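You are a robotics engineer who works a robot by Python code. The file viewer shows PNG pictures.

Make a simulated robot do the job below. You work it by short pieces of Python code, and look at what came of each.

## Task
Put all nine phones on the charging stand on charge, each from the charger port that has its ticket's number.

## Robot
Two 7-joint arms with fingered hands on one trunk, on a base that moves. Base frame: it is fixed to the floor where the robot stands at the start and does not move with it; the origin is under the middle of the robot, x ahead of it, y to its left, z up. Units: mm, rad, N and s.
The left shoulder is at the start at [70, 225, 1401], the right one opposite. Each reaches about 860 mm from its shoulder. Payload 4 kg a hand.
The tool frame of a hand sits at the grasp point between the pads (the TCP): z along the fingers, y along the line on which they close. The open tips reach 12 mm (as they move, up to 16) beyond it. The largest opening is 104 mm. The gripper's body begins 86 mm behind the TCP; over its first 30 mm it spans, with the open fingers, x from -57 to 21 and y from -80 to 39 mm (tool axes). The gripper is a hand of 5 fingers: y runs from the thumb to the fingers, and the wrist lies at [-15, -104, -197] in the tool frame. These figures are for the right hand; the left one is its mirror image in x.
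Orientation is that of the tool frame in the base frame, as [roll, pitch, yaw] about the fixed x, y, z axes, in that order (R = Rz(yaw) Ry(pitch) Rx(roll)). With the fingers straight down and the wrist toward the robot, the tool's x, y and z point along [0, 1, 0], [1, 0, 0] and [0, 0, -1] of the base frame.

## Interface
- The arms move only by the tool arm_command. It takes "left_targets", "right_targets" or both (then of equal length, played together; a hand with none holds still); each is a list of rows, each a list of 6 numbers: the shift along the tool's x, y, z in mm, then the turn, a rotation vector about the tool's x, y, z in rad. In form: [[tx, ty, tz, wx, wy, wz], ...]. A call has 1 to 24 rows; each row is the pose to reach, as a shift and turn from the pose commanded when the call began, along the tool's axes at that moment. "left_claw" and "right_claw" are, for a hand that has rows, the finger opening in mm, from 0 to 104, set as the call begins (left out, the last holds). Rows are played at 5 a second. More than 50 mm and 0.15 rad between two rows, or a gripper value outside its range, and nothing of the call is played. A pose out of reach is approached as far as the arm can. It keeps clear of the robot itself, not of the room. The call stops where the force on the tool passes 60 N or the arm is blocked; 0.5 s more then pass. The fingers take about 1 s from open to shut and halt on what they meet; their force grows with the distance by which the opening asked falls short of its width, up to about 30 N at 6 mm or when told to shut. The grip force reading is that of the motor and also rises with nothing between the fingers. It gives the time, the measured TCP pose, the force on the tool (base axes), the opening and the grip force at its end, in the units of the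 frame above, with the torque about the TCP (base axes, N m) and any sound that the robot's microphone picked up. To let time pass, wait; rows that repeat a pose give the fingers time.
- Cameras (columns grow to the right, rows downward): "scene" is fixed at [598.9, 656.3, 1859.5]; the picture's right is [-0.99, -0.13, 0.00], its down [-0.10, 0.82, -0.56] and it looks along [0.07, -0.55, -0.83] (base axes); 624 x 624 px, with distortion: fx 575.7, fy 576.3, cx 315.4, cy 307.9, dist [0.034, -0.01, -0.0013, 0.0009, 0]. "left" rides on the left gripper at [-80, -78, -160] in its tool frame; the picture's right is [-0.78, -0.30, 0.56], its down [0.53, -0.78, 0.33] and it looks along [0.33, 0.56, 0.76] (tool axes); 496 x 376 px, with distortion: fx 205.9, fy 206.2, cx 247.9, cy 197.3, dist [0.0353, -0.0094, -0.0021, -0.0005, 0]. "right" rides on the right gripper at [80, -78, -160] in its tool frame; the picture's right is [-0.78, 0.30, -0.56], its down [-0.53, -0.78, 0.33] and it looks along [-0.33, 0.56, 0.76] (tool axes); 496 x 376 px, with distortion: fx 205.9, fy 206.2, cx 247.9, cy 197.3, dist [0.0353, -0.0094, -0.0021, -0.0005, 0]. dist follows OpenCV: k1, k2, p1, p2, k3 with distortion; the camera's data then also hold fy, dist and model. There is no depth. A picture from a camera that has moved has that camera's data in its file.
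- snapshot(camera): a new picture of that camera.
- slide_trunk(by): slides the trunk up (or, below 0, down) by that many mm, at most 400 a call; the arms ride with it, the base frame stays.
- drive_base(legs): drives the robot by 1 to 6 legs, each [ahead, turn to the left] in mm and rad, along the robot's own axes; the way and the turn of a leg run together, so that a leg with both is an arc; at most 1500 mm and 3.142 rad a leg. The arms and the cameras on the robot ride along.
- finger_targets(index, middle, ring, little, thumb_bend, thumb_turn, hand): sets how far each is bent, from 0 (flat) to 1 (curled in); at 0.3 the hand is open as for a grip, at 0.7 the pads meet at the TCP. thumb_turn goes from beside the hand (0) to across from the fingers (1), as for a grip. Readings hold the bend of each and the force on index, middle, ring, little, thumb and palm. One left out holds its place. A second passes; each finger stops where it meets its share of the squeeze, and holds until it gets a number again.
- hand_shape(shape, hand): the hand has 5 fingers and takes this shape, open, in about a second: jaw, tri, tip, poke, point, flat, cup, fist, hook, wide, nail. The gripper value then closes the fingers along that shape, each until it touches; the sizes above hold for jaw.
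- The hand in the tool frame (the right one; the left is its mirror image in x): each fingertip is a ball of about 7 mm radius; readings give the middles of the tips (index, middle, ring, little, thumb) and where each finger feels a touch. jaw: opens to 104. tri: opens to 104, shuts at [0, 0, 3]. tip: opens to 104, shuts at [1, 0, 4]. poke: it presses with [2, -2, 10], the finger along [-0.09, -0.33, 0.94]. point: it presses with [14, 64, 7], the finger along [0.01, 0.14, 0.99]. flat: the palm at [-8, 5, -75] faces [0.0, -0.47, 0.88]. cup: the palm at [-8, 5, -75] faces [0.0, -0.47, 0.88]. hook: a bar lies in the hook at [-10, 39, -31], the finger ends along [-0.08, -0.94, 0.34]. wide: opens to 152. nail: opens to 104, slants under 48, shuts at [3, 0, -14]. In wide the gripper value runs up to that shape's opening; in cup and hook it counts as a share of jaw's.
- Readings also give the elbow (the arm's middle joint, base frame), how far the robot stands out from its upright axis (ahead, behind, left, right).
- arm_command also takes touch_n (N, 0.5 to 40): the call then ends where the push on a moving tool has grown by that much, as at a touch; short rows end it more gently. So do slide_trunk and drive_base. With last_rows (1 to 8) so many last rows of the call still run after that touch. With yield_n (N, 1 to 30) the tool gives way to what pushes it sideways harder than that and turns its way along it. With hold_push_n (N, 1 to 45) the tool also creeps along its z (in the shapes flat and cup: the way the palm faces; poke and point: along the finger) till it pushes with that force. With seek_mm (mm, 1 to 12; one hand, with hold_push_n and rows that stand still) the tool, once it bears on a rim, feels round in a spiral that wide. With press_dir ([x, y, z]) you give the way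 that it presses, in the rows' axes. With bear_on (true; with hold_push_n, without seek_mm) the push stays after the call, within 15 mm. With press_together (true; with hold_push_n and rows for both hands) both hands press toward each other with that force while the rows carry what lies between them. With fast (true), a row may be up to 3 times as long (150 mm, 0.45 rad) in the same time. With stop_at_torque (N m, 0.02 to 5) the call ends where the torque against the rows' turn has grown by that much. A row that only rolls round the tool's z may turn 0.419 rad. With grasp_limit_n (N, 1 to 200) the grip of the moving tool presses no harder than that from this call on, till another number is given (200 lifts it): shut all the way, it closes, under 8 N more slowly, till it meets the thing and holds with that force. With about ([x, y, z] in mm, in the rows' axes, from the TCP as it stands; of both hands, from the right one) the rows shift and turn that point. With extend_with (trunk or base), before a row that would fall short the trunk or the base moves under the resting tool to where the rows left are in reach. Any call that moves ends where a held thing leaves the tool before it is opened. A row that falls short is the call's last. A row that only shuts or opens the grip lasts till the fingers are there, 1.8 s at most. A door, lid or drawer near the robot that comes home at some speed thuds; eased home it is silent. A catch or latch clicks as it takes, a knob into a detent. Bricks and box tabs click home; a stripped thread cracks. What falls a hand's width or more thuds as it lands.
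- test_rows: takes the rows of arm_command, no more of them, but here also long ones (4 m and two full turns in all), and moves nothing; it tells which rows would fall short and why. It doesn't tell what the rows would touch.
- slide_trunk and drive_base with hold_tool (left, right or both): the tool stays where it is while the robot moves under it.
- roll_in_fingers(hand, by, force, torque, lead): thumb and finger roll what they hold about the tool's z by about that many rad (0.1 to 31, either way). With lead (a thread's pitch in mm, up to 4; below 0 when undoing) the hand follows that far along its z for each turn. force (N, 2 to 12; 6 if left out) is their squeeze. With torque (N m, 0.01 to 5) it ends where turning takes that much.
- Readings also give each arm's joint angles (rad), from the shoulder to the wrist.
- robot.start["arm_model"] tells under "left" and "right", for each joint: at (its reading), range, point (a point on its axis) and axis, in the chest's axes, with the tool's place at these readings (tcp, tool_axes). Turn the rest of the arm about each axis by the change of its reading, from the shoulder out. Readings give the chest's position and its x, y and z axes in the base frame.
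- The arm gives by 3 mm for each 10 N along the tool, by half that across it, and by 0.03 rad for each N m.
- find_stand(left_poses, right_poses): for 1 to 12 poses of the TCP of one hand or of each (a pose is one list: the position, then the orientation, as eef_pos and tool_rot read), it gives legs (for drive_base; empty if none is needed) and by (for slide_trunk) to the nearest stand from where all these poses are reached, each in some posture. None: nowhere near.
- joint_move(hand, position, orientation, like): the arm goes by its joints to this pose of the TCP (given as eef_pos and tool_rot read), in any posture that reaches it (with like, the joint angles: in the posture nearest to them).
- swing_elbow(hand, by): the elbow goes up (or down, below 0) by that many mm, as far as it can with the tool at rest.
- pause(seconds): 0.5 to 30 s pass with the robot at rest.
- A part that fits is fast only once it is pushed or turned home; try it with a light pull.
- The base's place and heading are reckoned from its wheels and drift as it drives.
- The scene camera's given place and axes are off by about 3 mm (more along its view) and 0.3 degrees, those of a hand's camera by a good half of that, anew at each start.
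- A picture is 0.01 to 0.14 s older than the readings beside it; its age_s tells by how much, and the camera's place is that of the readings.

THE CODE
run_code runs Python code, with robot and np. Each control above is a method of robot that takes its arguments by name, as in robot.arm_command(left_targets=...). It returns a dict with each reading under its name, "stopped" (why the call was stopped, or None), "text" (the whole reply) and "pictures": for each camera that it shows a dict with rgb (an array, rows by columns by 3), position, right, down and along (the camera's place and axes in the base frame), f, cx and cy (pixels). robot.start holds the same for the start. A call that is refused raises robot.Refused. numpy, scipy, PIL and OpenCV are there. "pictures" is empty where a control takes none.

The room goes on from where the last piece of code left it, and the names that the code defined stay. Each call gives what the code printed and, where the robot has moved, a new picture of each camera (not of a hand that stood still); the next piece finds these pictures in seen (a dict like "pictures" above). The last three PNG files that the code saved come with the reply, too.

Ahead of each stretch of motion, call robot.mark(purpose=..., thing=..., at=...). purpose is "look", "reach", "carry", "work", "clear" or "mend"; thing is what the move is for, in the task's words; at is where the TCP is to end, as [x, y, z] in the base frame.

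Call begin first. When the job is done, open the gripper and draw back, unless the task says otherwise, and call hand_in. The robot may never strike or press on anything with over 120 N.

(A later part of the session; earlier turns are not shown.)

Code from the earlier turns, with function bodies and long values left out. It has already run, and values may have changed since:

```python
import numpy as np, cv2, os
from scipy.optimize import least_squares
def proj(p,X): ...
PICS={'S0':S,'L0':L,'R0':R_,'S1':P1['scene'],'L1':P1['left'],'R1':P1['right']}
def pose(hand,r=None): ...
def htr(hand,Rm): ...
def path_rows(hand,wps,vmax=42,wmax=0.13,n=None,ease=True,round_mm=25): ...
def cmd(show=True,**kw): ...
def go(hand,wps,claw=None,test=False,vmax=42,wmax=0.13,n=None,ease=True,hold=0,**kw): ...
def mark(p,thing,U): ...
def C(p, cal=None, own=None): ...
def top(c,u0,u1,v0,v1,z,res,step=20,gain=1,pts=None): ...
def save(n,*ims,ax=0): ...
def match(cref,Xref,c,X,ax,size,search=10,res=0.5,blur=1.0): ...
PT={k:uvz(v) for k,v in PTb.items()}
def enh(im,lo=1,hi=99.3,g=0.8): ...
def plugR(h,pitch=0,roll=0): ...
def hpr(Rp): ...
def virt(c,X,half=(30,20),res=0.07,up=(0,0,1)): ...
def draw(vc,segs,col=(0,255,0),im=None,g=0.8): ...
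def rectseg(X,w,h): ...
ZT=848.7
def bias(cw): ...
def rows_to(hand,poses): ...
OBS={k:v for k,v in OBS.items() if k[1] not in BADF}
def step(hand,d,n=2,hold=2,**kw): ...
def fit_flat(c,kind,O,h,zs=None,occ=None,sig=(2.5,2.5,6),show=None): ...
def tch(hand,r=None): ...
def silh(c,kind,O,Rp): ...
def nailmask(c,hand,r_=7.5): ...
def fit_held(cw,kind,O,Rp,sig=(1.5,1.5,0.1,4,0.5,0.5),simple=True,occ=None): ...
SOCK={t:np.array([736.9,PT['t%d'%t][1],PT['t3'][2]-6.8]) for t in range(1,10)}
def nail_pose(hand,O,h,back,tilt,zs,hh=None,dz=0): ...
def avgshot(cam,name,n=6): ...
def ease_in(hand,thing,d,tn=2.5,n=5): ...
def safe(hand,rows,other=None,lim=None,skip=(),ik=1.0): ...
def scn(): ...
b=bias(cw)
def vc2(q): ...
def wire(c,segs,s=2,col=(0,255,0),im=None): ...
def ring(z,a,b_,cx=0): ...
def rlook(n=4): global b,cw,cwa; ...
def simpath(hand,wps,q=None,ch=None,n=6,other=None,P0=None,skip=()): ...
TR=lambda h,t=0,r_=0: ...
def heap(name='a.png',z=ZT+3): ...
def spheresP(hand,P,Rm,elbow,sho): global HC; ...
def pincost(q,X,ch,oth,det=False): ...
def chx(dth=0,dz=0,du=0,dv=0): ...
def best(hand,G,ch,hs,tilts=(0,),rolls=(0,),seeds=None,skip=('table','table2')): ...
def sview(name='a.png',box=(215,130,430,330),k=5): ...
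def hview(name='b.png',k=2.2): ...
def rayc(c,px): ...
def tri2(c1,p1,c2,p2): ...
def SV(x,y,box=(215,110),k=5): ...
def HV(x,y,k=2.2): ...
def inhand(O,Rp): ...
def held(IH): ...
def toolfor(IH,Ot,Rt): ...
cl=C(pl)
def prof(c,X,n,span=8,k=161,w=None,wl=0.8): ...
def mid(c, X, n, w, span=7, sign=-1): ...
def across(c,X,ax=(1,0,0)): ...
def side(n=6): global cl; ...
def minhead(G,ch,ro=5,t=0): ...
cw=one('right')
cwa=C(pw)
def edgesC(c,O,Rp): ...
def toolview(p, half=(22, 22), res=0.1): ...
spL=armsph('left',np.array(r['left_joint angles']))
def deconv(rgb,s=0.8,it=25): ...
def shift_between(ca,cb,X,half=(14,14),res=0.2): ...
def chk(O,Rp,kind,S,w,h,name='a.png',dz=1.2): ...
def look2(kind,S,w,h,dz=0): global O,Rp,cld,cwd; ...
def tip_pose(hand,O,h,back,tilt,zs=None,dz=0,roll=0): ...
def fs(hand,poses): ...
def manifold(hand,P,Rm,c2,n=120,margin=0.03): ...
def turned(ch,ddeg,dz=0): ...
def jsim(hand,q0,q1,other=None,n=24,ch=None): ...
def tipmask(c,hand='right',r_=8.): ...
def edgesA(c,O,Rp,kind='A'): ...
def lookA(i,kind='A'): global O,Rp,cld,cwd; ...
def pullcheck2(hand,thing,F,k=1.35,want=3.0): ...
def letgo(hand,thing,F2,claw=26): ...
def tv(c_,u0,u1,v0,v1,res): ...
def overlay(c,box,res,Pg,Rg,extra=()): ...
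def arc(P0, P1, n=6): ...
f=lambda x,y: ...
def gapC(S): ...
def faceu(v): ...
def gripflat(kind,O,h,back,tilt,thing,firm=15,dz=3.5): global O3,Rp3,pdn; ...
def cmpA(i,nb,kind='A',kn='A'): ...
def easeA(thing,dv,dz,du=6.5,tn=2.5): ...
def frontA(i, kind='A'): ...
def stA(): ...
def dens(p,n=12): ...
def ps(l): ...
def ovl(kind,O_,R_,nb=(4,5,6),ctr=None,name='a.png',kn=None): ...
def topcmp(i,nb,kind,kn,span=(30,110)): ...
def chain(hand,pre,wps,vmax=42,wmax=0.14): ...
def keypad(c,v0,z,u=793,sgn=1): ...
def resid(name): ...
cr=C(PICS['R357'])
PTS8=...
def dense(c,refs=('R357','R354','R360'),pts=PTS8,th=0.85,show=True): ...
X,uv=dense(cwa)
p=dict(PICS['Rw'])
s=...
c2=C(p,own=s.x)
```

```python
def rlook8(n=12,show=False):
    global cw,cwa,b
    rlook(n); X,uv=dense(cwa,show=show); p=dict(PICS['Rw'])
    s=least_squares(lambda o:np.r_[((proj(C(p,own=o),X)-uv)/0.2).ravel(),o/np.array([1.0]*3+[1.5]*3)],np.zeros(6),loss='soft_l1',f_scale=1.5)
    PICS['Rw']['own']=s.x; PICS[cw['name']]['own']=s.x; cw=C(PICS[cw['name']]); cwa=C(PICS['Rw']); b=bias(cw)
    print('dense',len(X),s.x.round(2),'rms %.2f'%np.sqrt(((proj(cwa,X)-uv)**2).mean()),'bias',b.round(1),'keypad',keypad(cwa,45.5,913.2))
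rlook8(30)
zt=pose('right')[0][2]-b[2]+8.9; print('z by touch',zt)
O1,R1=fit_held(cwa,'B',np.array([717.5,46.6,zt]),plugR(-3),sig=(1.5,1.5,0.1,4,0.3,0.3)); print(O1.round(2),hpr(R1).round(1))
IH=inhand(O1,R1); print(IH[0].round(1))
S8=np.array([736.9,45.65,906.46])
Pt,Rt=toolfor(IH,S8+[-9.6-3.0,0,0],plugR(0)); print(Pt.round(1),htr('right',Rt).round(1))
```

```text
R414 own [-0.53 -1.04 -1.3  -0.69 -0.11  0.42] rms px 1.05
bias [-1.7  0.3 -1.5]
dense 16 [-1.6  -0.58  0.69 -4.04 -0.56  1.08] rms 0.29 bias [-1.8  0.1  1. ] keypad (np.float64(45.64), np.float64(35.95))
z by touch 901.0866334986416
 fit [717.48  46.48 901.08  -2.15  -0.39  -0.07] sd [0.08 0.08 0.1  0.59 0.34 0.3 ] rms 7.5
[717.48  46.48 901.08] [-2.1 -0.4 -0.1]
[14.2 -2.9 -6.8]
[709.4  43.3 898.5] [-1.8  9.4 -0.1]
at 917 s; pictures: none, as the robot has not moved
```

```python
Pt,Rt=toolfor(IH,S8+[-9.6-3.0,0,-0.2],plugR(0.3,-0.4))
mark('carry','barrel plug for phone 8',Pt)
r=go('right',[(Pt,Rt)],n=3,hold=1); print(tch('right'))
def chk8(n=20):
    global O1,R1
    rlook8(n); side(60); O1,R1=held(IH); print('held',O1.round(2),hpr(R1).round(1))
    Of,Rf=fit_held(cwa,'B',O1,R1,sig=(1.5,1.5,0.05,4,0.3,0.3)); print('fit',Of.round(2),hpr(Rf).round(1),'tip',(Of+Rf[:,0]*9.6-S8).round(2))
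    cld=dict(cl); cld['rgb']=deconv(cl['rgb'],0.7,20); cwd=dict(cwa); cwd['rgb']=deconv(cwa['rgb'],0.6,12)
    v2=virt(cld,Of-[12,0,0],(50,22),0.08); v1=virt(cwd,Of+[0,0,0],(25,28),0.08,up=(1,0,0))
    nb=silh(cl,'B',SOCK[9],plugR(0))+silh(cl,'C',SOCK[6],plugR(0))+silh(cl,'B',SOCK[7],plugR(0))
    save('a.png',np.concatenate([draw(v2,[]),draw(v2,nb,(255,0,0),draw(v2,silh(cl,'B',Of,Rf)))],0))
    save('b.png',np.concatenate([draw(v1,[]),draw(v1,rectseg(S8,5.5,5.5),(255,0,0),draw(v1,silh(cwa,'B',Of,Rf)))],1))
    return Of,Rf
Of,Rf=chk8()
```

```text
t 917.5 stopped None
  right P [711.3  42.4 898.7] h/t/r [-1.4  9.1 -0.1] F [ 0.2 -0.1 -0.7] w 1.3 g 6.7 tips [5.0, 6.6, -13.3] [3.0, -11.1, -15.2] ff [6.9, 0.0, 0.1, 0.0, 7.0, 0.0] elb [ 588.  -74. 1296.] q [ 1.2   0.74 -2.08  1.67 -2.3   1.49 -0.08]
  >> right joints allow a turn about the tool's z of: [3.665, -0.873]
{0: [2.7, 2.0, -10.1], 4: [3.4, -5.7, -10.4]}
R415 own [-0.04 -0.51 -1.11 -1.21  0.35  1.15] rms px 0.96
bias [-0.2 -0.1 -1.3]
dense 17 [-0.79 -0.31  0.78 -7.2   0.16  3.91] rms 0.37 bias [-0.  -0.5  0.9] keypad (np.float64(45.65), np.float64(35.88))
held [724.4   45.51 906.67] [ 0.3 -0.3 -0. ]
 fit [724.47  45.36 906.67  -0.78  -0.59  -0.11] sd [0.08 0.07 0.05 0.51 0.32 0.3 ] rms 7.2
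fit [724.47  45.36 906.67] [-0.8 -0.6 -0.1] tip [-2.83 -0.43  0.11]
at 918 s; pictures: scene, right, a.png, b.png
```

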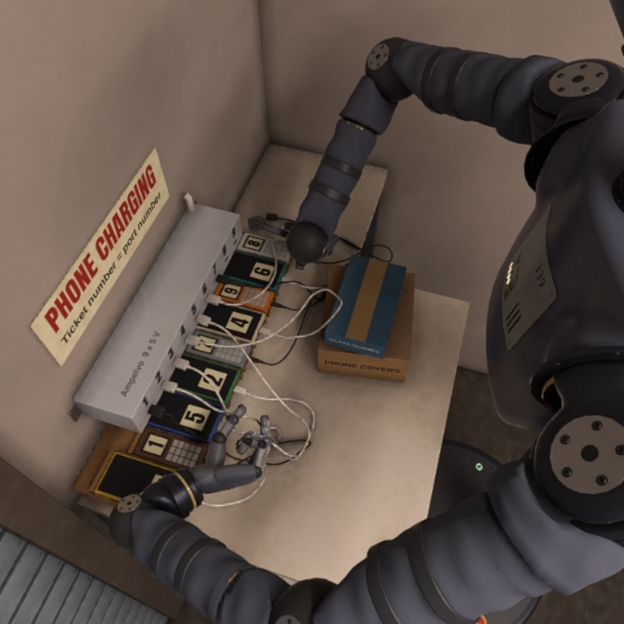

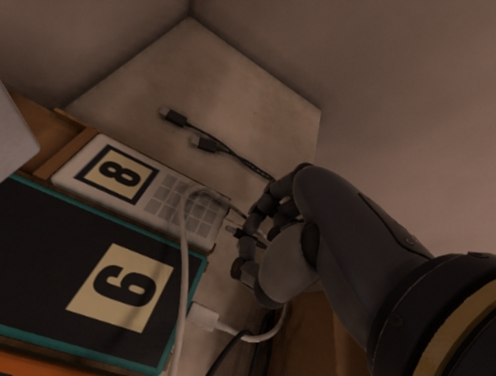

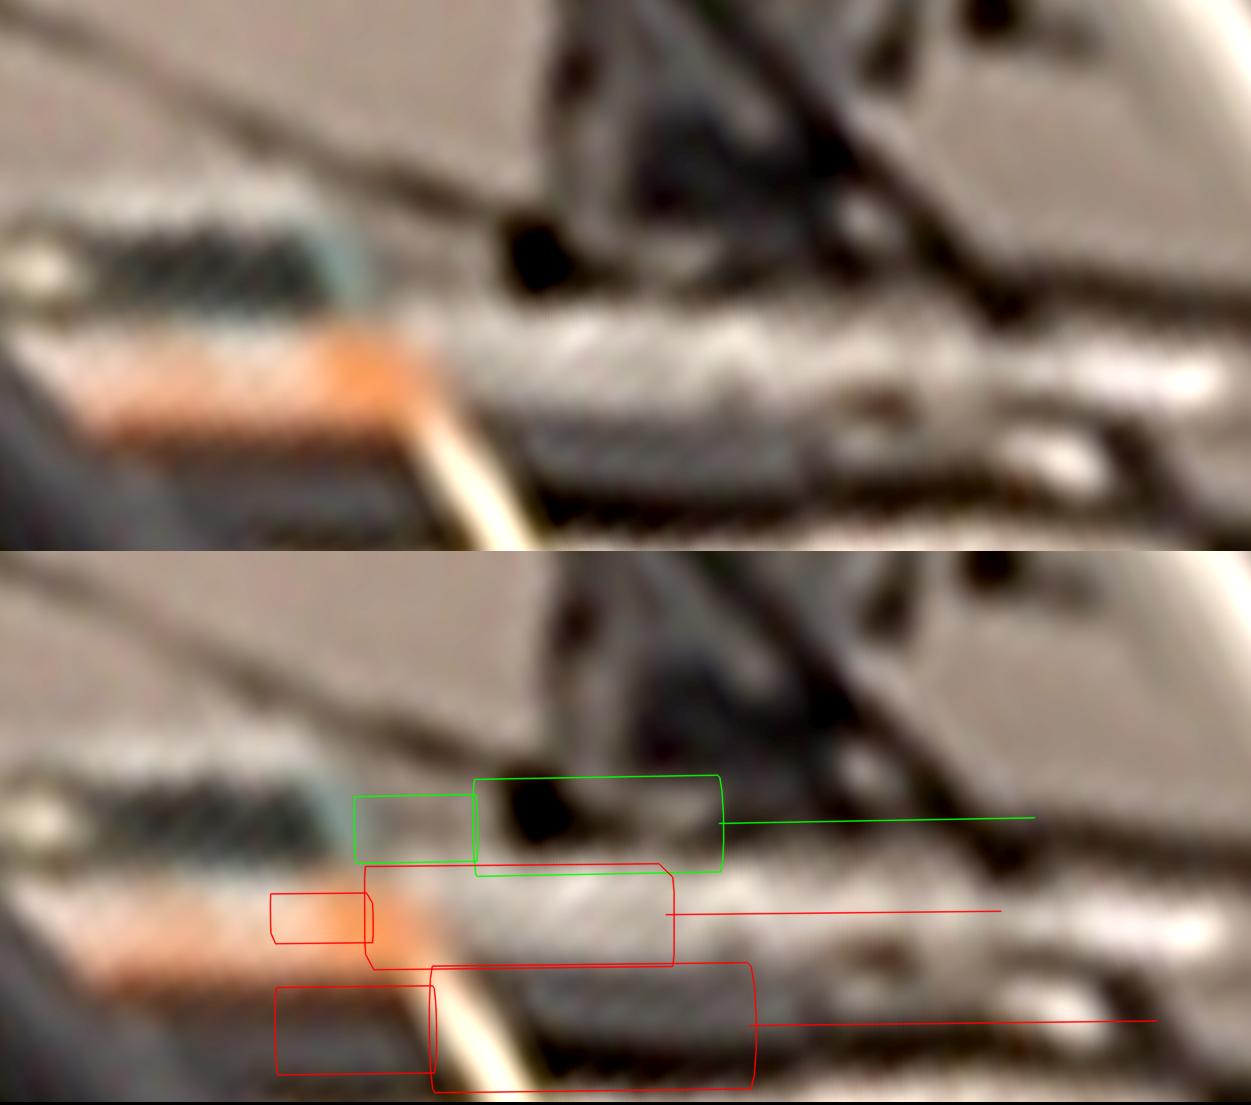

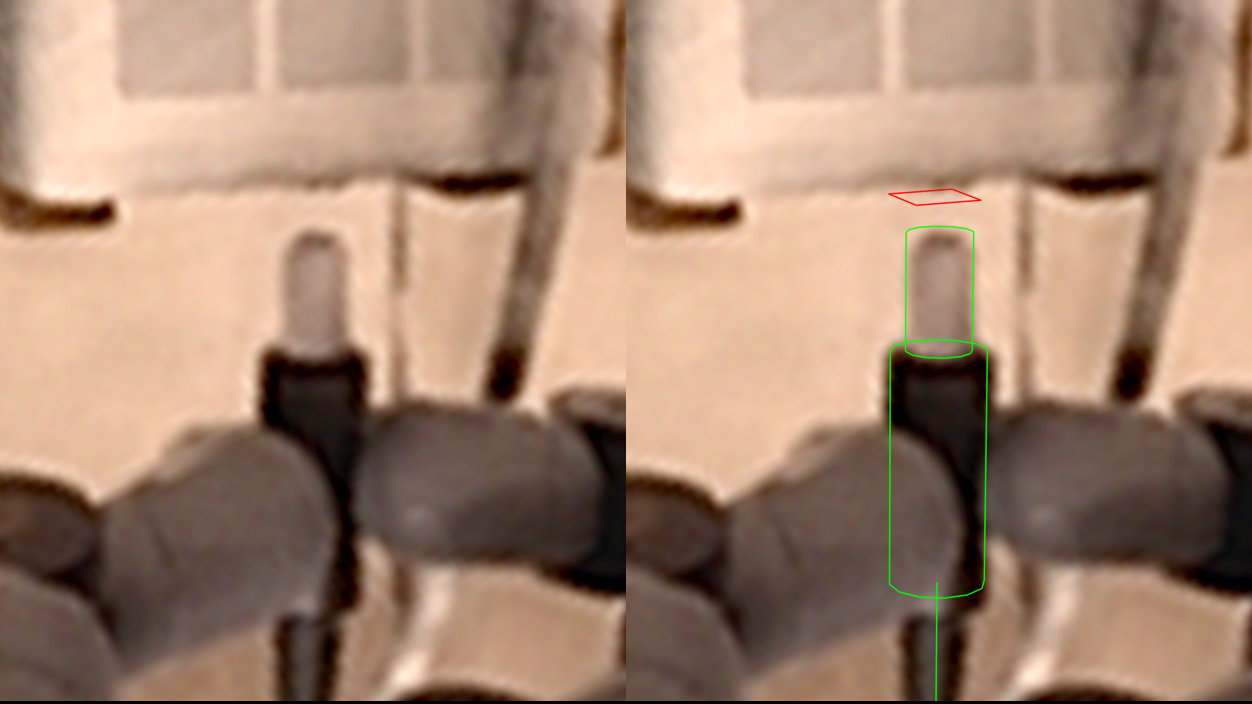

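```python
r=ease_in('right','barrel plug for phone 8',[6.5,0.4,-0.4],tn=2.5,n=5)
Of,Rf=chk8(12)
```

```text
moved [ 6.3  1.5 -0.2] F [-0.8 -0.9  0.1] w 1.3 None [] {0: [2.3, 1.8, -9.4], 4: [3.3, -5.9, -8.8]}
R416 own [ 0.07 -0.71 -1.   -0.86  0.33  0.88] rms px 0.69
bias [ 0.2  1.  -0.6]
dense 15 [-0.78 -0.23  1.21 -6.74  1.41  4.87] rms 0.35 bias [0.8 0.6 2. ] keypad (np.float64(45.82), np.float64(35.77))
held [730.    45.92 905.35] [ 0.4 -0.5 -0.1]
 fit [729.84  45.69 905.36  -1.65  -0.99  -0.31] sd [0.09 0.08 0.05 0.6  0.37 0.32] rms 8.6
fit [729.84  45.69 905.36] [-1.7 -1.  -0.3] tip [ 2.53 -0.23 -1.27]
at 919 s; pictures: scene, right, a.png, b.png
```

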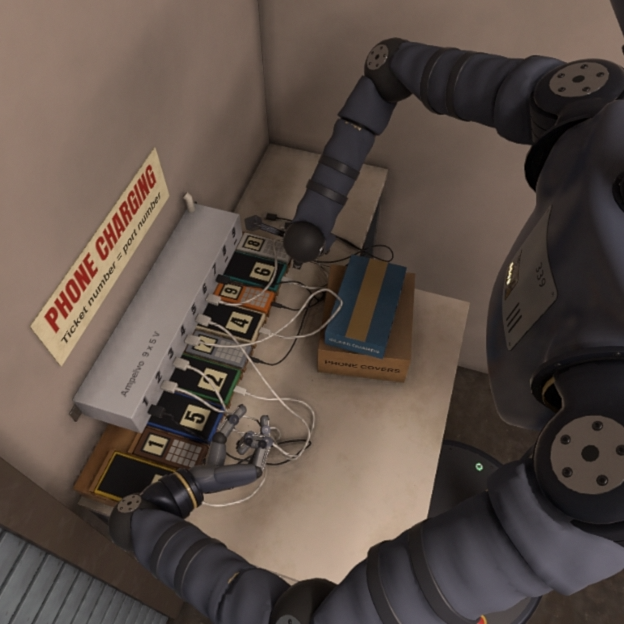

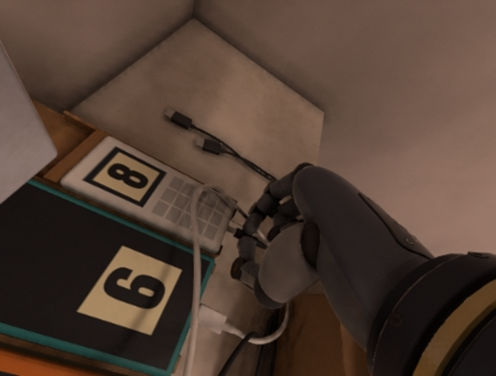

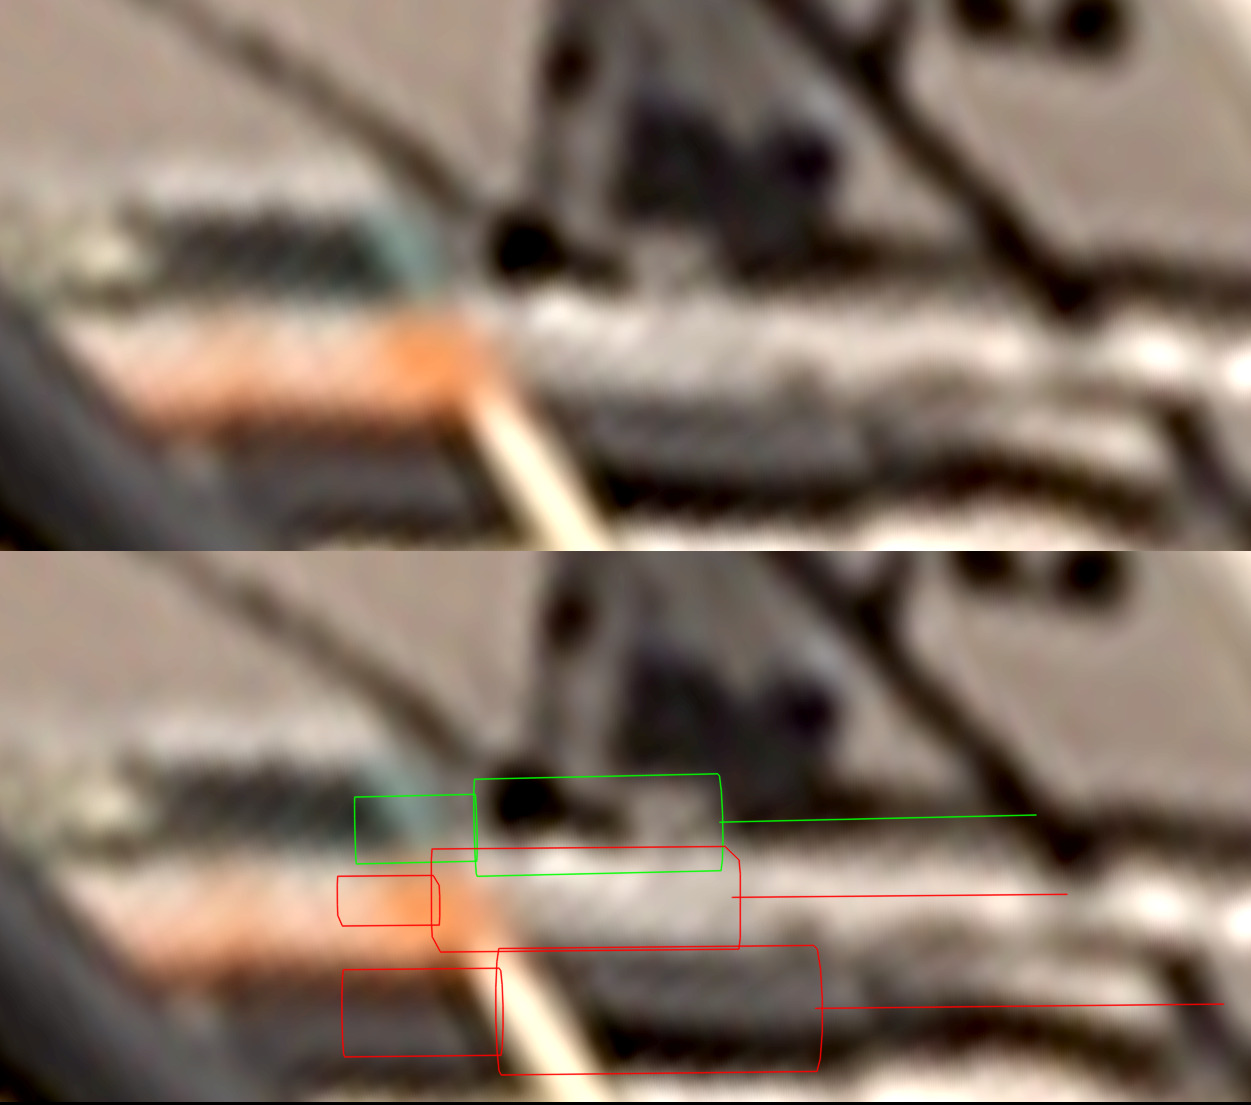

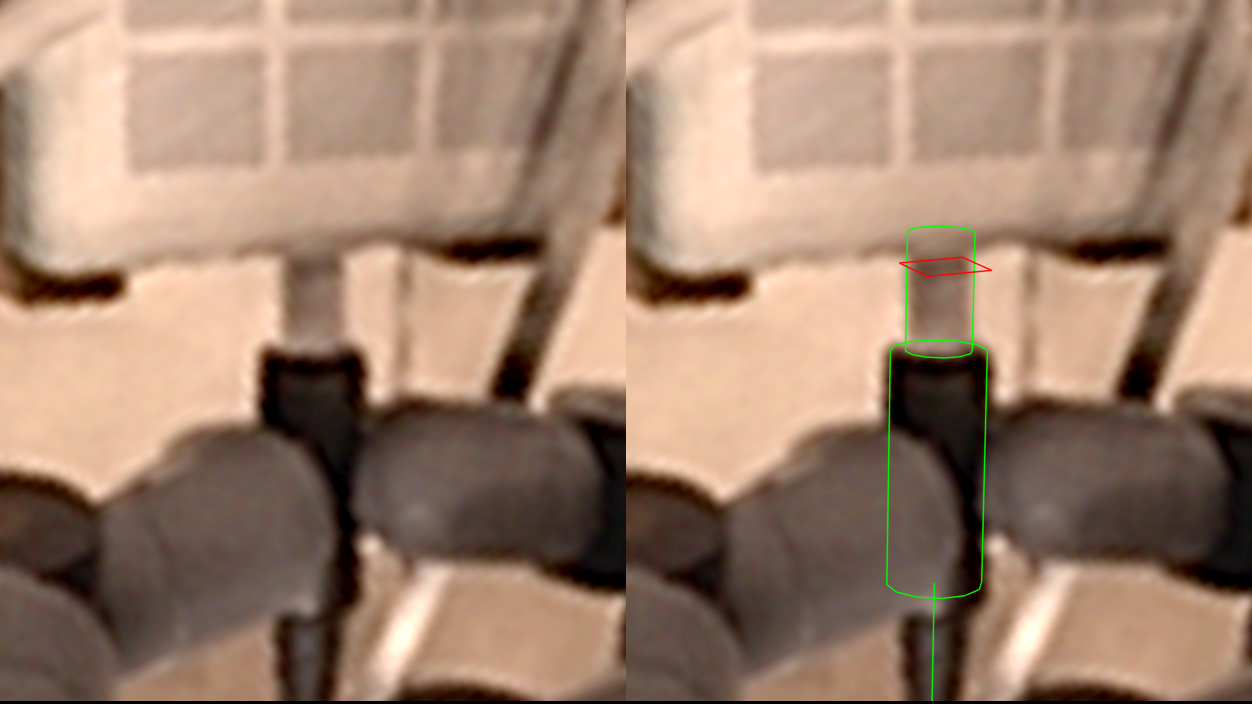

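```python
mark('work','press home barrel plug for phone 8',pose('right')[0]+[8,0,0])
r,F,heard=step('right',[4,-0.2,0],n=3,grasp_limit_n=18,right_claw=0.)
if not heard and F[0]>-11:
    for d in (3.5,2.5,2):
        r,F,heard=step('right',[d,0,0],n=2)
        if heard or F[0]<-11.5 or abs(F[1])>2.5 or abs(F[2])>2.5: break
stA(); print(r['right_fingertips'][0],r['right_fingertips'][4])
rlook8(12); cwd=dict(cwa); cwd['rgb']=deconv(cwa['rgb'],0.6,12); Of=S8+[-0.3,0,0]; v1=virt(cwd,Of-[6,0,0],(25,28),0.08,up=(1,0,0))
save('b.png',np.concatenate([draw(v1,[]),draw(v1,silh(cwa,'B',Of,plugR(0)))],1))
```

```text
P [719.5  43.1 897.6] F [-3.3  0.8  0.2] w 0.8 ff 17.7 touch [1.3, 2.2, -8.9] [2.6, -6.1, -9.6] [] None
 P [721.3  43.4 897.7] F [-6.7  0.7  0.4] w 0.9 ff 17.4 touch [0.7, 2.2, -8.9] [2.1, -6.3, -8.9] [] None
 P [722.4  43.9 897.9] F [-9.1  0.1  0.6] w 0.9 ff 17.8 touch [1.9, 2.2, -8.6] [1.6, -6.0, -9.0] [] None
 P [721.8  43.4 898.1] F [-10.6   0.1   0.6] w 0.9 ff 18.2 touch [0.7, 1.8, -9.1] [1.9, -5.8, -8.5] [] None
[721.8  43.4 898.1] [-1.4  8.8 -0.2] F [-10.6   0.1   0.6] T [-0.   -0.14  0.01] w 0.9 [18.2, 0.0, 0.0, 0.0, 18.0, 0.1] {0: [0.7, 1.8, -9.1], 4: [1.9, -5.8, -8.5]} []
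[5.0, 6.6, -13.3] [1.2, -10.6, -15.2]
R417 own [-0.97 -0.66 -1.3  -0.67 -0.11  0.71] rms px 0.58
bias [-1.8  0.7 -0.7]
dense 17 [-1.67  0.15  0.9  -4.77  0.64  5.01] rms 0.35 bias [-1.2  0.4  1.9] keypad (np.float64(45.84), np.float64(35.82))
at 923 s; pictures: scene, right, b.png
```

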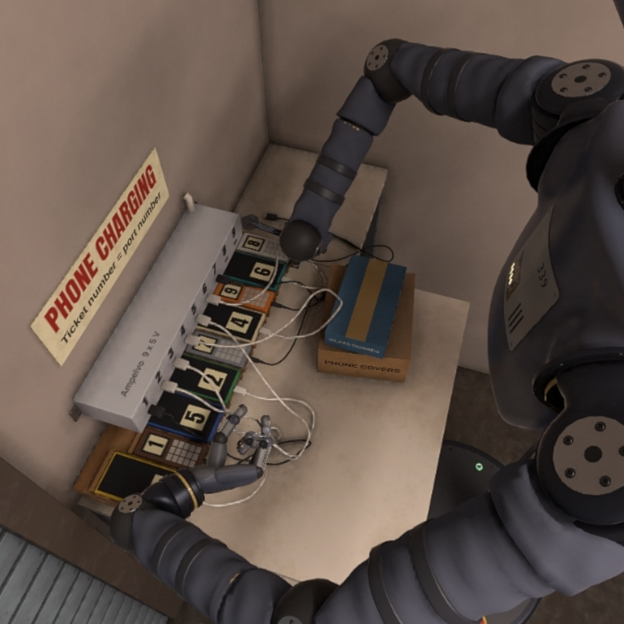

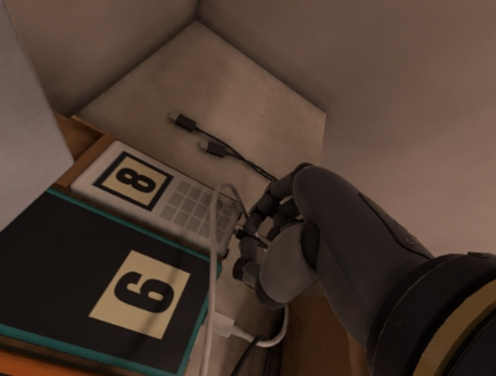

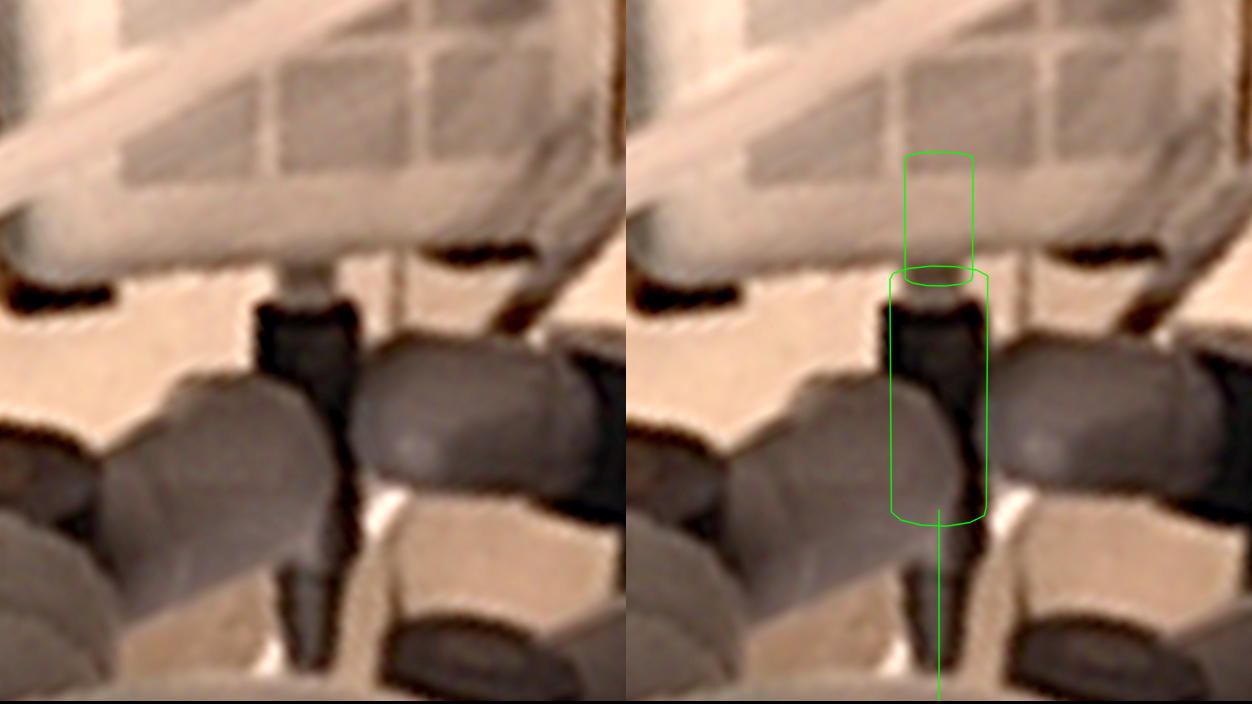

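```python
for d in (2,1.5,1.5):
    r,F,heard=step('right',[d,0,0],n=2)
    if heard or F[0]<-13.5: break
stA()
rlook8(12); cwd=dict(cwa); cwd['rgb']=deconv(cwa['rgb'],0.6,12); Of=S8+[-0.3,0,0]; v1=virt(cwd,Of-[6,0,0],(25,28),0.08,up=(1,0,0))
save('b.png',np.concatenate([draw(v1,[]),draw(v1,silh(cwa,'B',Of,plugR(0)))],1))
```

```text
P [726.4  43.  897.9] F [-8.1 -0.1 -0.2] w 0.8 ff 18.1 touch [0.5, 2.5, -8.6] [1.7, -5.3, -8.7] ['heard: snap'] None
[726.4  43.  897.9] [-1.4  8.9 -0.2] F [-8.1 -0.1 -0.2] T [ 0.   -0.06  0.02] w 0.8 [18.1, 0.1, 0.0, 0.0, 18.2, 0.1] {0: [0.5, 2.5, -8.6], 4: [1.7, -5.3, -8.7]} ['heard: snap']
R418 own [-0.66 -0.45 -0.43 -0.58 -0.03  0.59] rms px 0.56
bias [-0.6  0.3 -0.8]
dense 18 [-1.3   0.31  1.59 -4.57  1.28  4.47] rms 0.43 bias [ 0.1 -0.   1.6] keypad (np.float64(45.82), np.float64(35.79))
at 924 s; pictures: scene, right, b.png
```

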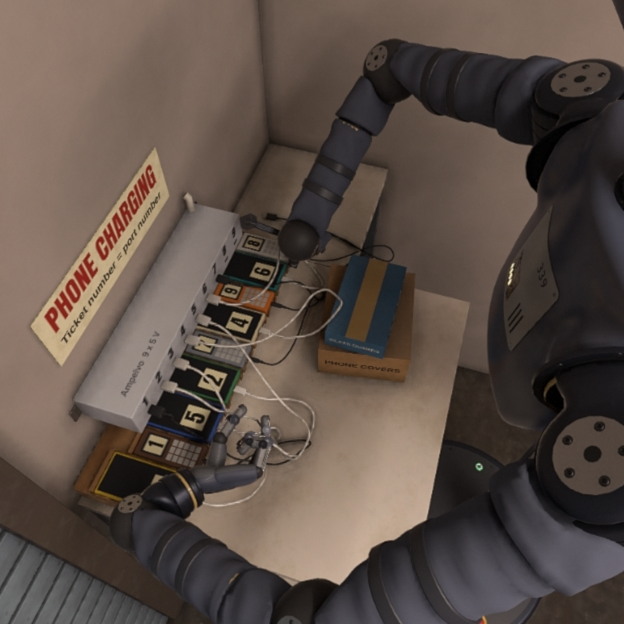

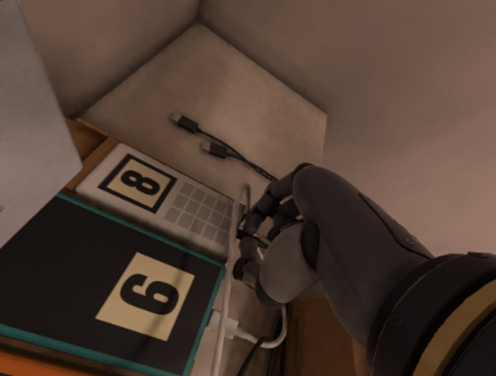

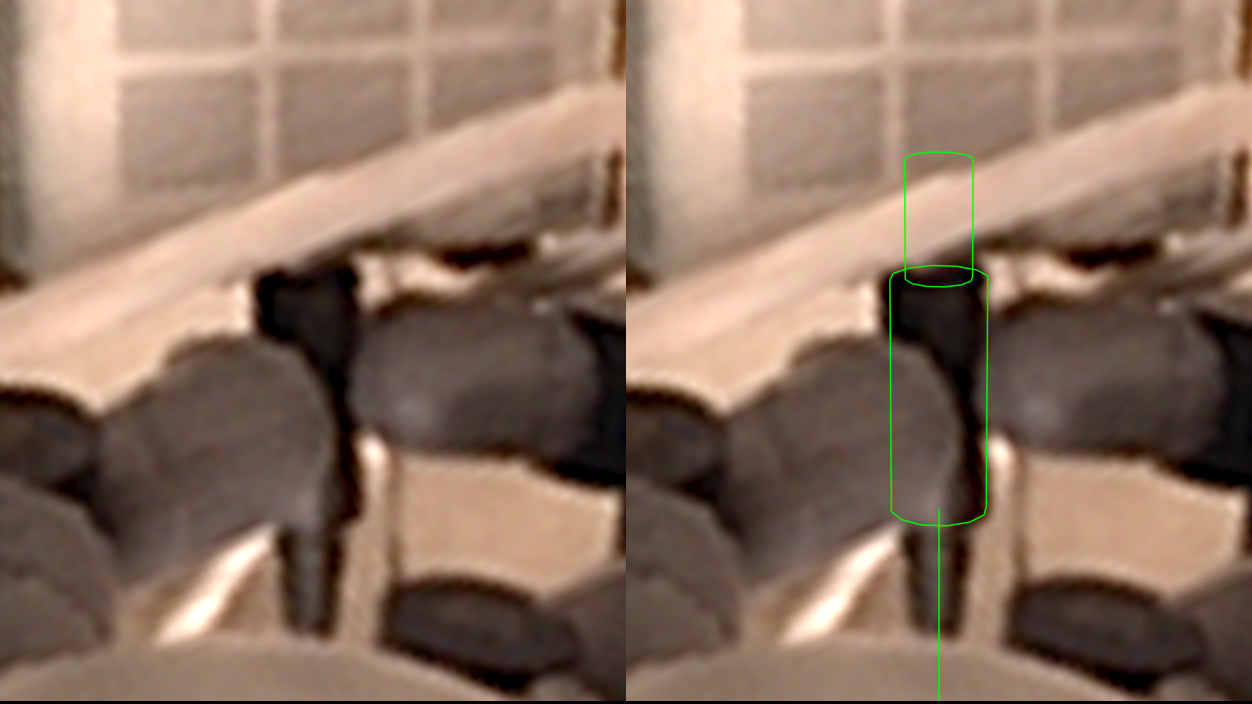

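```python
F2,heard=pullcheck2('right','barrel plug for phone 8',F); stA()
rlook8(20); cwd=dict(cwa); cwd['rgb']=deconv(cwa['rgb'],0.6,12); Of=S8+[-0.3,0,0]; v1=virt(cwd,Of-[6,0,0],(25,28),0.08,up=(1,0,0))
save('b.png',np.concatenate([draw(v1,[]),draw(v1,silh(cwa,'B',Of,plugR(0)))],1))
save('a.png',enh(top(cwd,640,890,-160,0,ZT+4,0.25,step=20),g=0.6))
cs=scn(); save('c.png',enh(top(cs,500,930,-330,330,ZT+4,0.6,step=50),g=0.8))
```

```text
P [724.7  44.  898. ] F [ 1.4 -0.9  0.6] w 0.8 ff 10.9 touch [5.6, 2.3, -8.3] [2.0, -5.7, -9.1] [] None
 P [722.9  44.  897.4] F [3.1 0.3 0.2] w 0.1 ff 15.0 touch [2.8, 1.5, -8.0] [2.3, -6.0, -9.4] [] None
[722.9  44.  897.4] [-1.3  9.1 -0.2] F [3.1 0.3 0.2] T [-0.01 -0.01  0.07] w 0.1 [15.0, 0.0, 0.0, 0.0, 15.2, 0.0] {0: [2.8, 1.5, -8.0], 4: [2.3, -6.0, -9.4]} []
R419 own [-0.4  -1.04 -1.06 -0.28 -0.2   0.23] rms px 0.32
bias [-1.1  0.5 -1.3]
dense 17 [-0.68 -0.64 -0.04 -0.85 -0.51  2.02] rms 0.21 bias [-1.   0.6 -0.1] keypad (np.float64(45.76), np.float64(36.09))
at 927 s; pictures: scene, b.png, a.png, c.png
```

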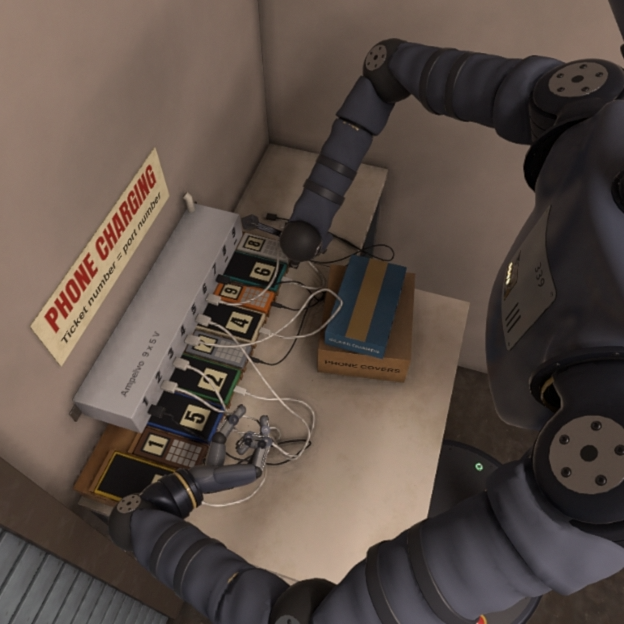

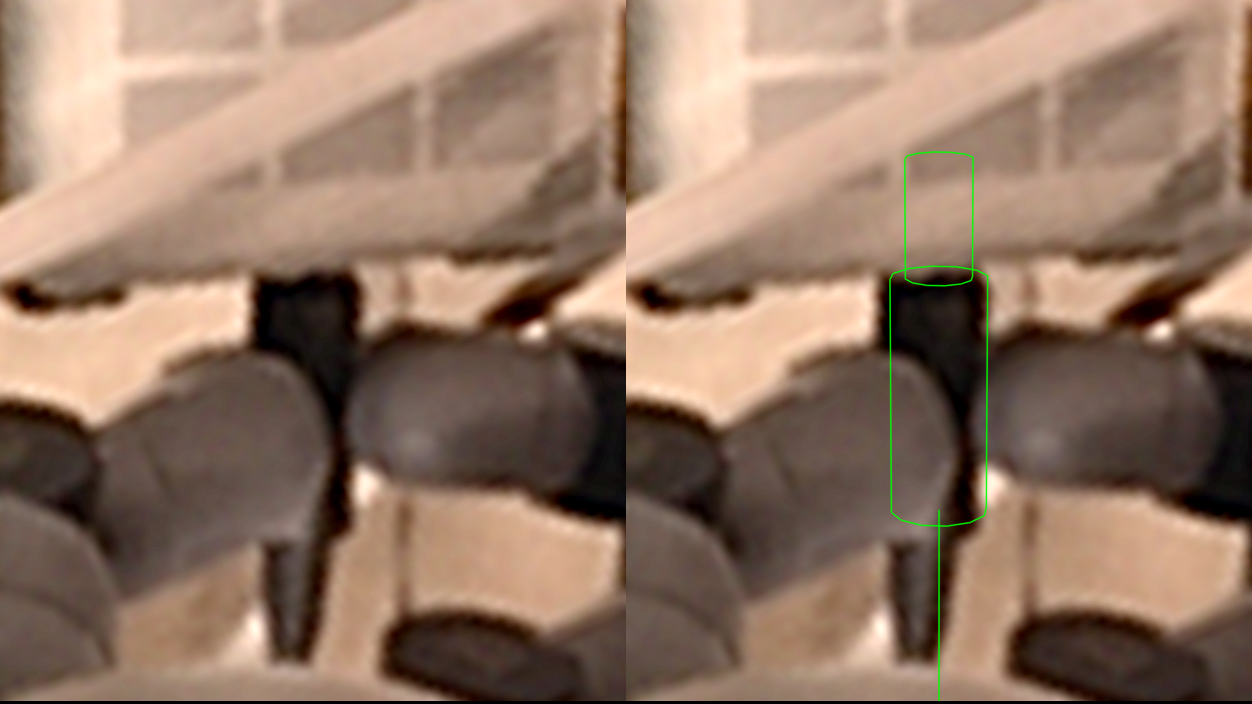

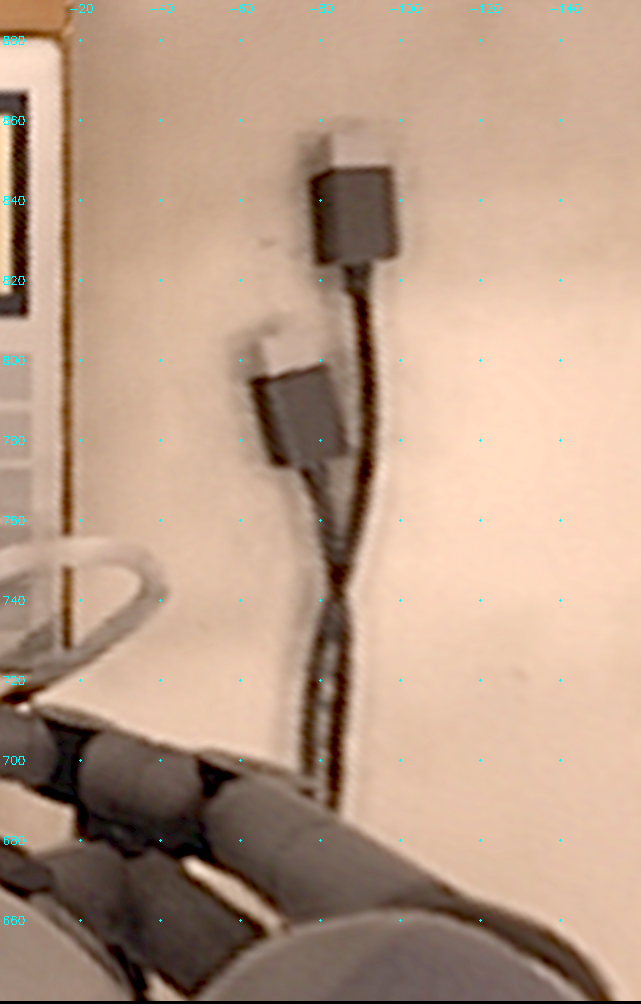

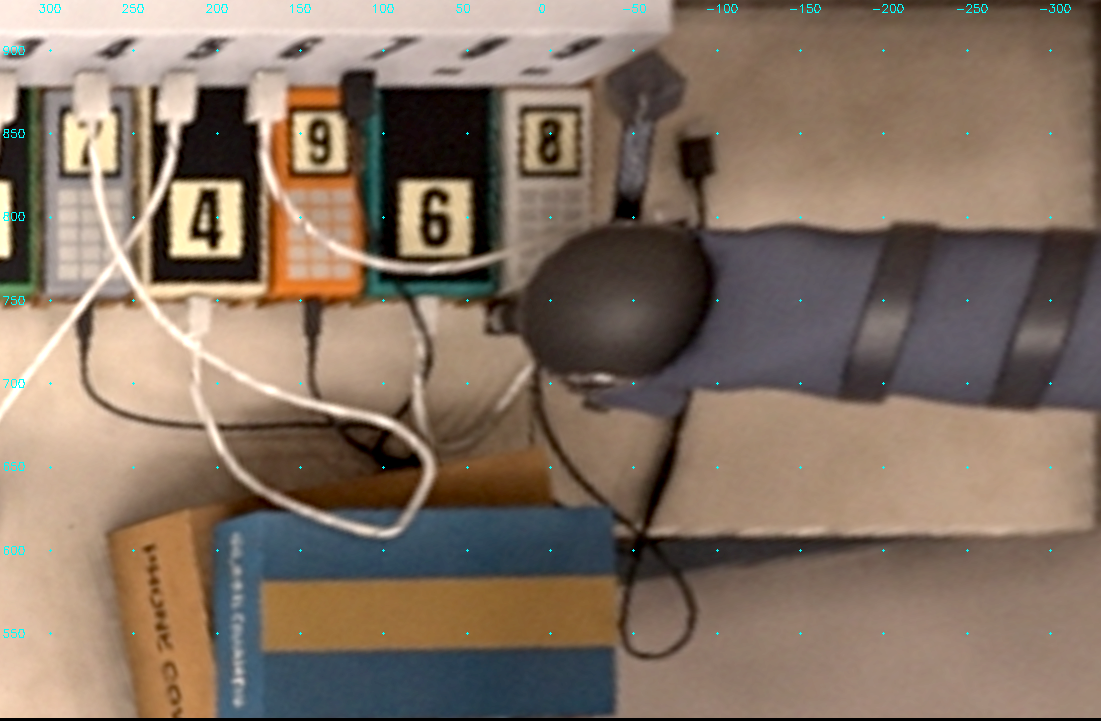

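```python
OA,RA=fit_flat(cwa,'K',np.array([847.5,-86.5,852.4]),4); print(OA.round(1),hpr(RA).round(1)); hA=hpr(RA)[0]
P,Rm=pose('right'); d=np.array([1.3,-0.3,0])
pre=[(P+d,Rm)]*2+[(P+d+[-2,0,6],Rm),(P+d+[-7,0,18],Rm),(P+d+[-13,-4,36],Rm)]
mark('clear','barrel plug for phone 8',pre[-1][0])
r=cmd(right_targets=rows_to('right',pre),right_claw=24.,show=False); print(r['right_width'],tch('right'),r['stopped'],[l for l in r['text'].split('\n') if 'heard' in l])
rlook8(10); cwd=dict(cwa); cwd['rgb']=deconv(cwa['rgb'],0.6,10); v1=virt(cwd,S8-[6,0,0],(45,40),0.12,up=(1,0,0))
save('b.png',np.concatenate([draw(v1,[]),draw(v1,silh(cwa,'B',S8,plugR(0)))],1))
Ph,Rh=nail_pose('right',OA,hA,16.5,9,ZT,dz=17); print(Ph.round(1),htr('right',Rh).round(1))
rows=path_rows('right',[((715,-5,962),TR(0,9,0)),((775,-70,945),TR(3,9,0)),(Ph+[-6,0,32],Rh),(Ph,Rh)],vmax=42)
rows=safe('right',rows,spL,skip=('cordsD',)); print(robot.test_rows(right_targets=rows)['text'])
```

```text
fit [847.89 -88.77 852.4    2.58  -0.01  -0.  ] sd [0.11 0.21 0.02 0.6  0.05 0.05] rms 2.3
[847.9 -88.8 852.4] [ 2.6 -0.   0. ]
24.4 None None []
R421 own [-0.55 -1.49 -0.75  0.04 -0.58  0.01] rms px 0.26
bias [-1.7  0.3 -1.1]
dense 18 [-1.03 -1.04  0.29 -0.53 -0.59  2.02] rms 0.53 bias [-1.7  0.3  0.2] keypad (np.float64(45.58), np.float64(36.07))
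[831.6 -90.8 860.1] [2.6 9.  0. ]
right 8 rows; q [ 1.15  0.72 -2.1   1.03 -2.2   1.04 -0.59] {'table2': (16.3, 7), 'stand': (36.1, 7), 'charger': (32.9, 7), 'wall': (21.6, 7), 'ikerr': (-0.1, 5)}
every row is in reach
right fingertips at the last pose, as now bent (base frame): [[799.0, -263.0, 873.0], [786.0, -238.0, 904.0], [770.0, -233.0, 910.0], [757.0, -230.0, 915.0], [805.0, -225.0, 874.0]]
at 928 s; pictures: scene, right, b.png
```

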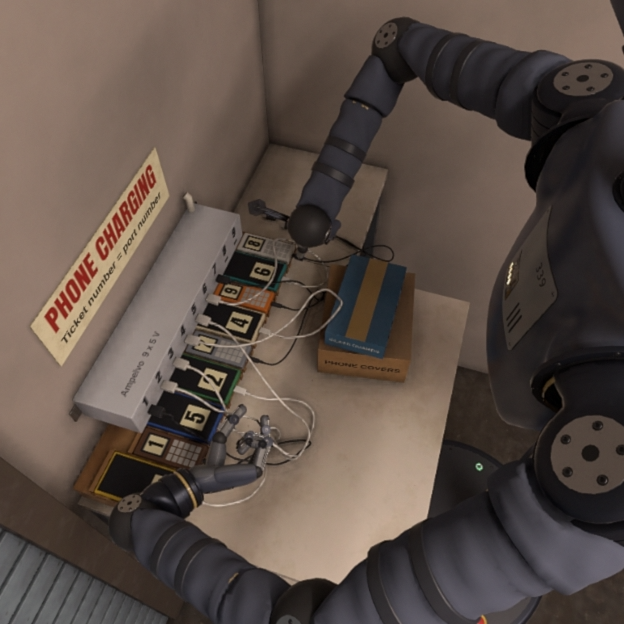

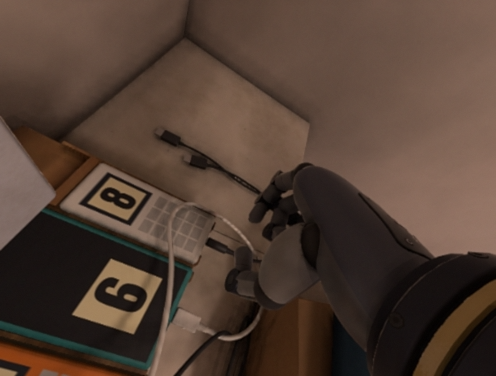

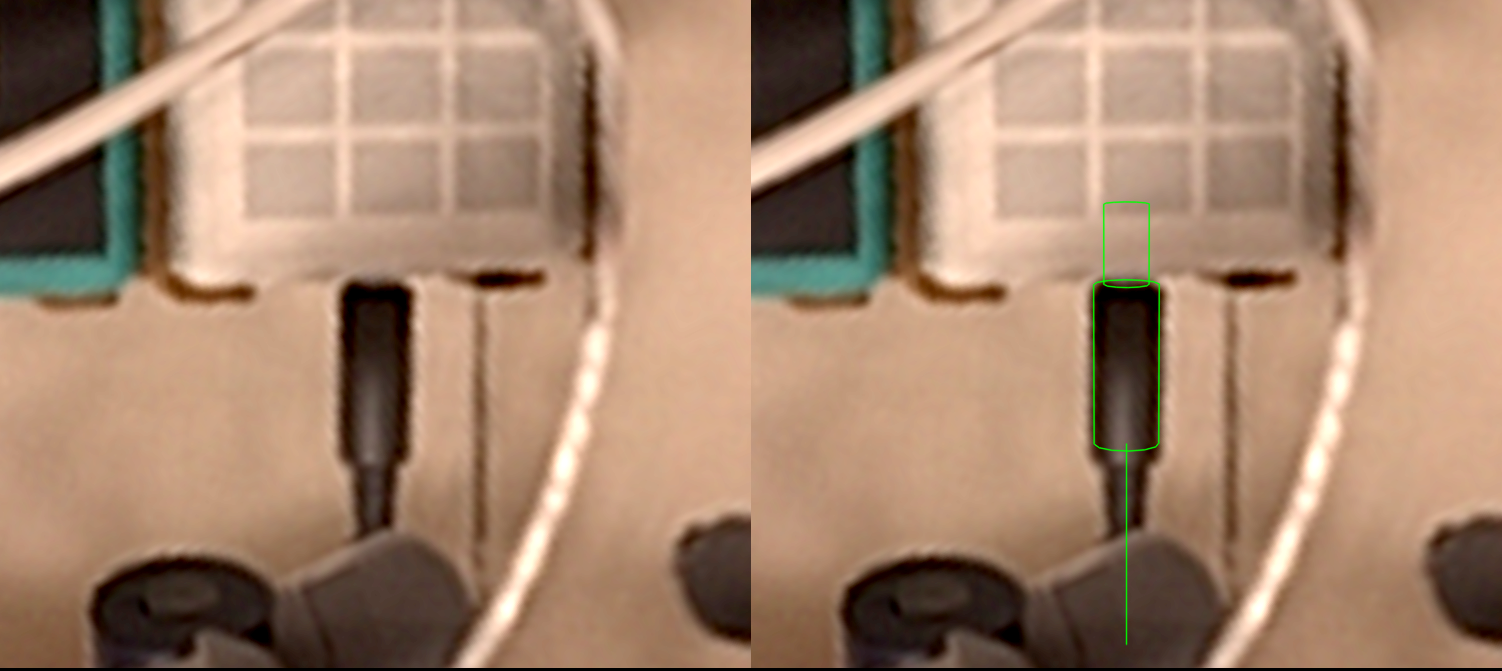

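```python
mark('reach','USB-A plug for port 8',Ph); r=cmd(right_targets=rows)
rlook(20); OA,RA=fit_flat(cwa,'K',OA,hA,occ=nailmask(cwa,'right',8.5)); print(OA.round(1),hpr(RA).round(1)); hA=hpr(RA)[0]
Pg,Rg=nail_pose('right',OA,hA,16.5,9,ZT)
save('a.png',overlay(cwa,(740,880,-150,-30),0.2,Pg,Rg,[('K',OA,RA)]))
acc=avgshot('scene','Sa',12); acc['pre']=True; cs=C(acc); csd=dict(cs); csd['rgb']=deconv(cs['rgb'],0.6,8)
save('c.png',enh(top(csd,500,860,-180,220,ZT+4,0.35,step=50),g=0.7))
```

```text
t 930.5 stopped None
  right P [833.  -89.6 859. ] h/t/r [2.7 8.8 0. ] F [-0.2 -0.2  0.3] w 24.5 g 0.0 tips [2.1, 18.9, -14.8] [3.0, -19.6, -14.8] ff [0.1, 0.0, 0.0, 0.0, 0.0, 0.0] elb [ 591.  -62. 1285.] q [ 1.14  0.71 -2.09  1.02 -2.2   1.04 -0.6 ]
  >> right joints allow a turn about the tool's z of: [0.698, -0.698]
bias [-0.3  0.5 -0.4]
 fit [846.86 -86.8  852.4    3.54  -0.01  -0.  ] sd [0.07 0.09 0.02 0.38 0.05 0.05] rms 3.0
[846.9 -86.8 852.4] [ 3.5 -0.   0. ]
0 [ 831.5 -108.   858.1] [ 832.1 -130.   863. ]
4 [830.  -69.5 858.2] [827.9 -47.6 863.1]
1 [814.4 -85.7 887.6]
2 [797.1 -84.5 893.3]
3 [783.5 -83.7 898.8]
at 930 s; pictures: scene, right, a.png, c.png
```

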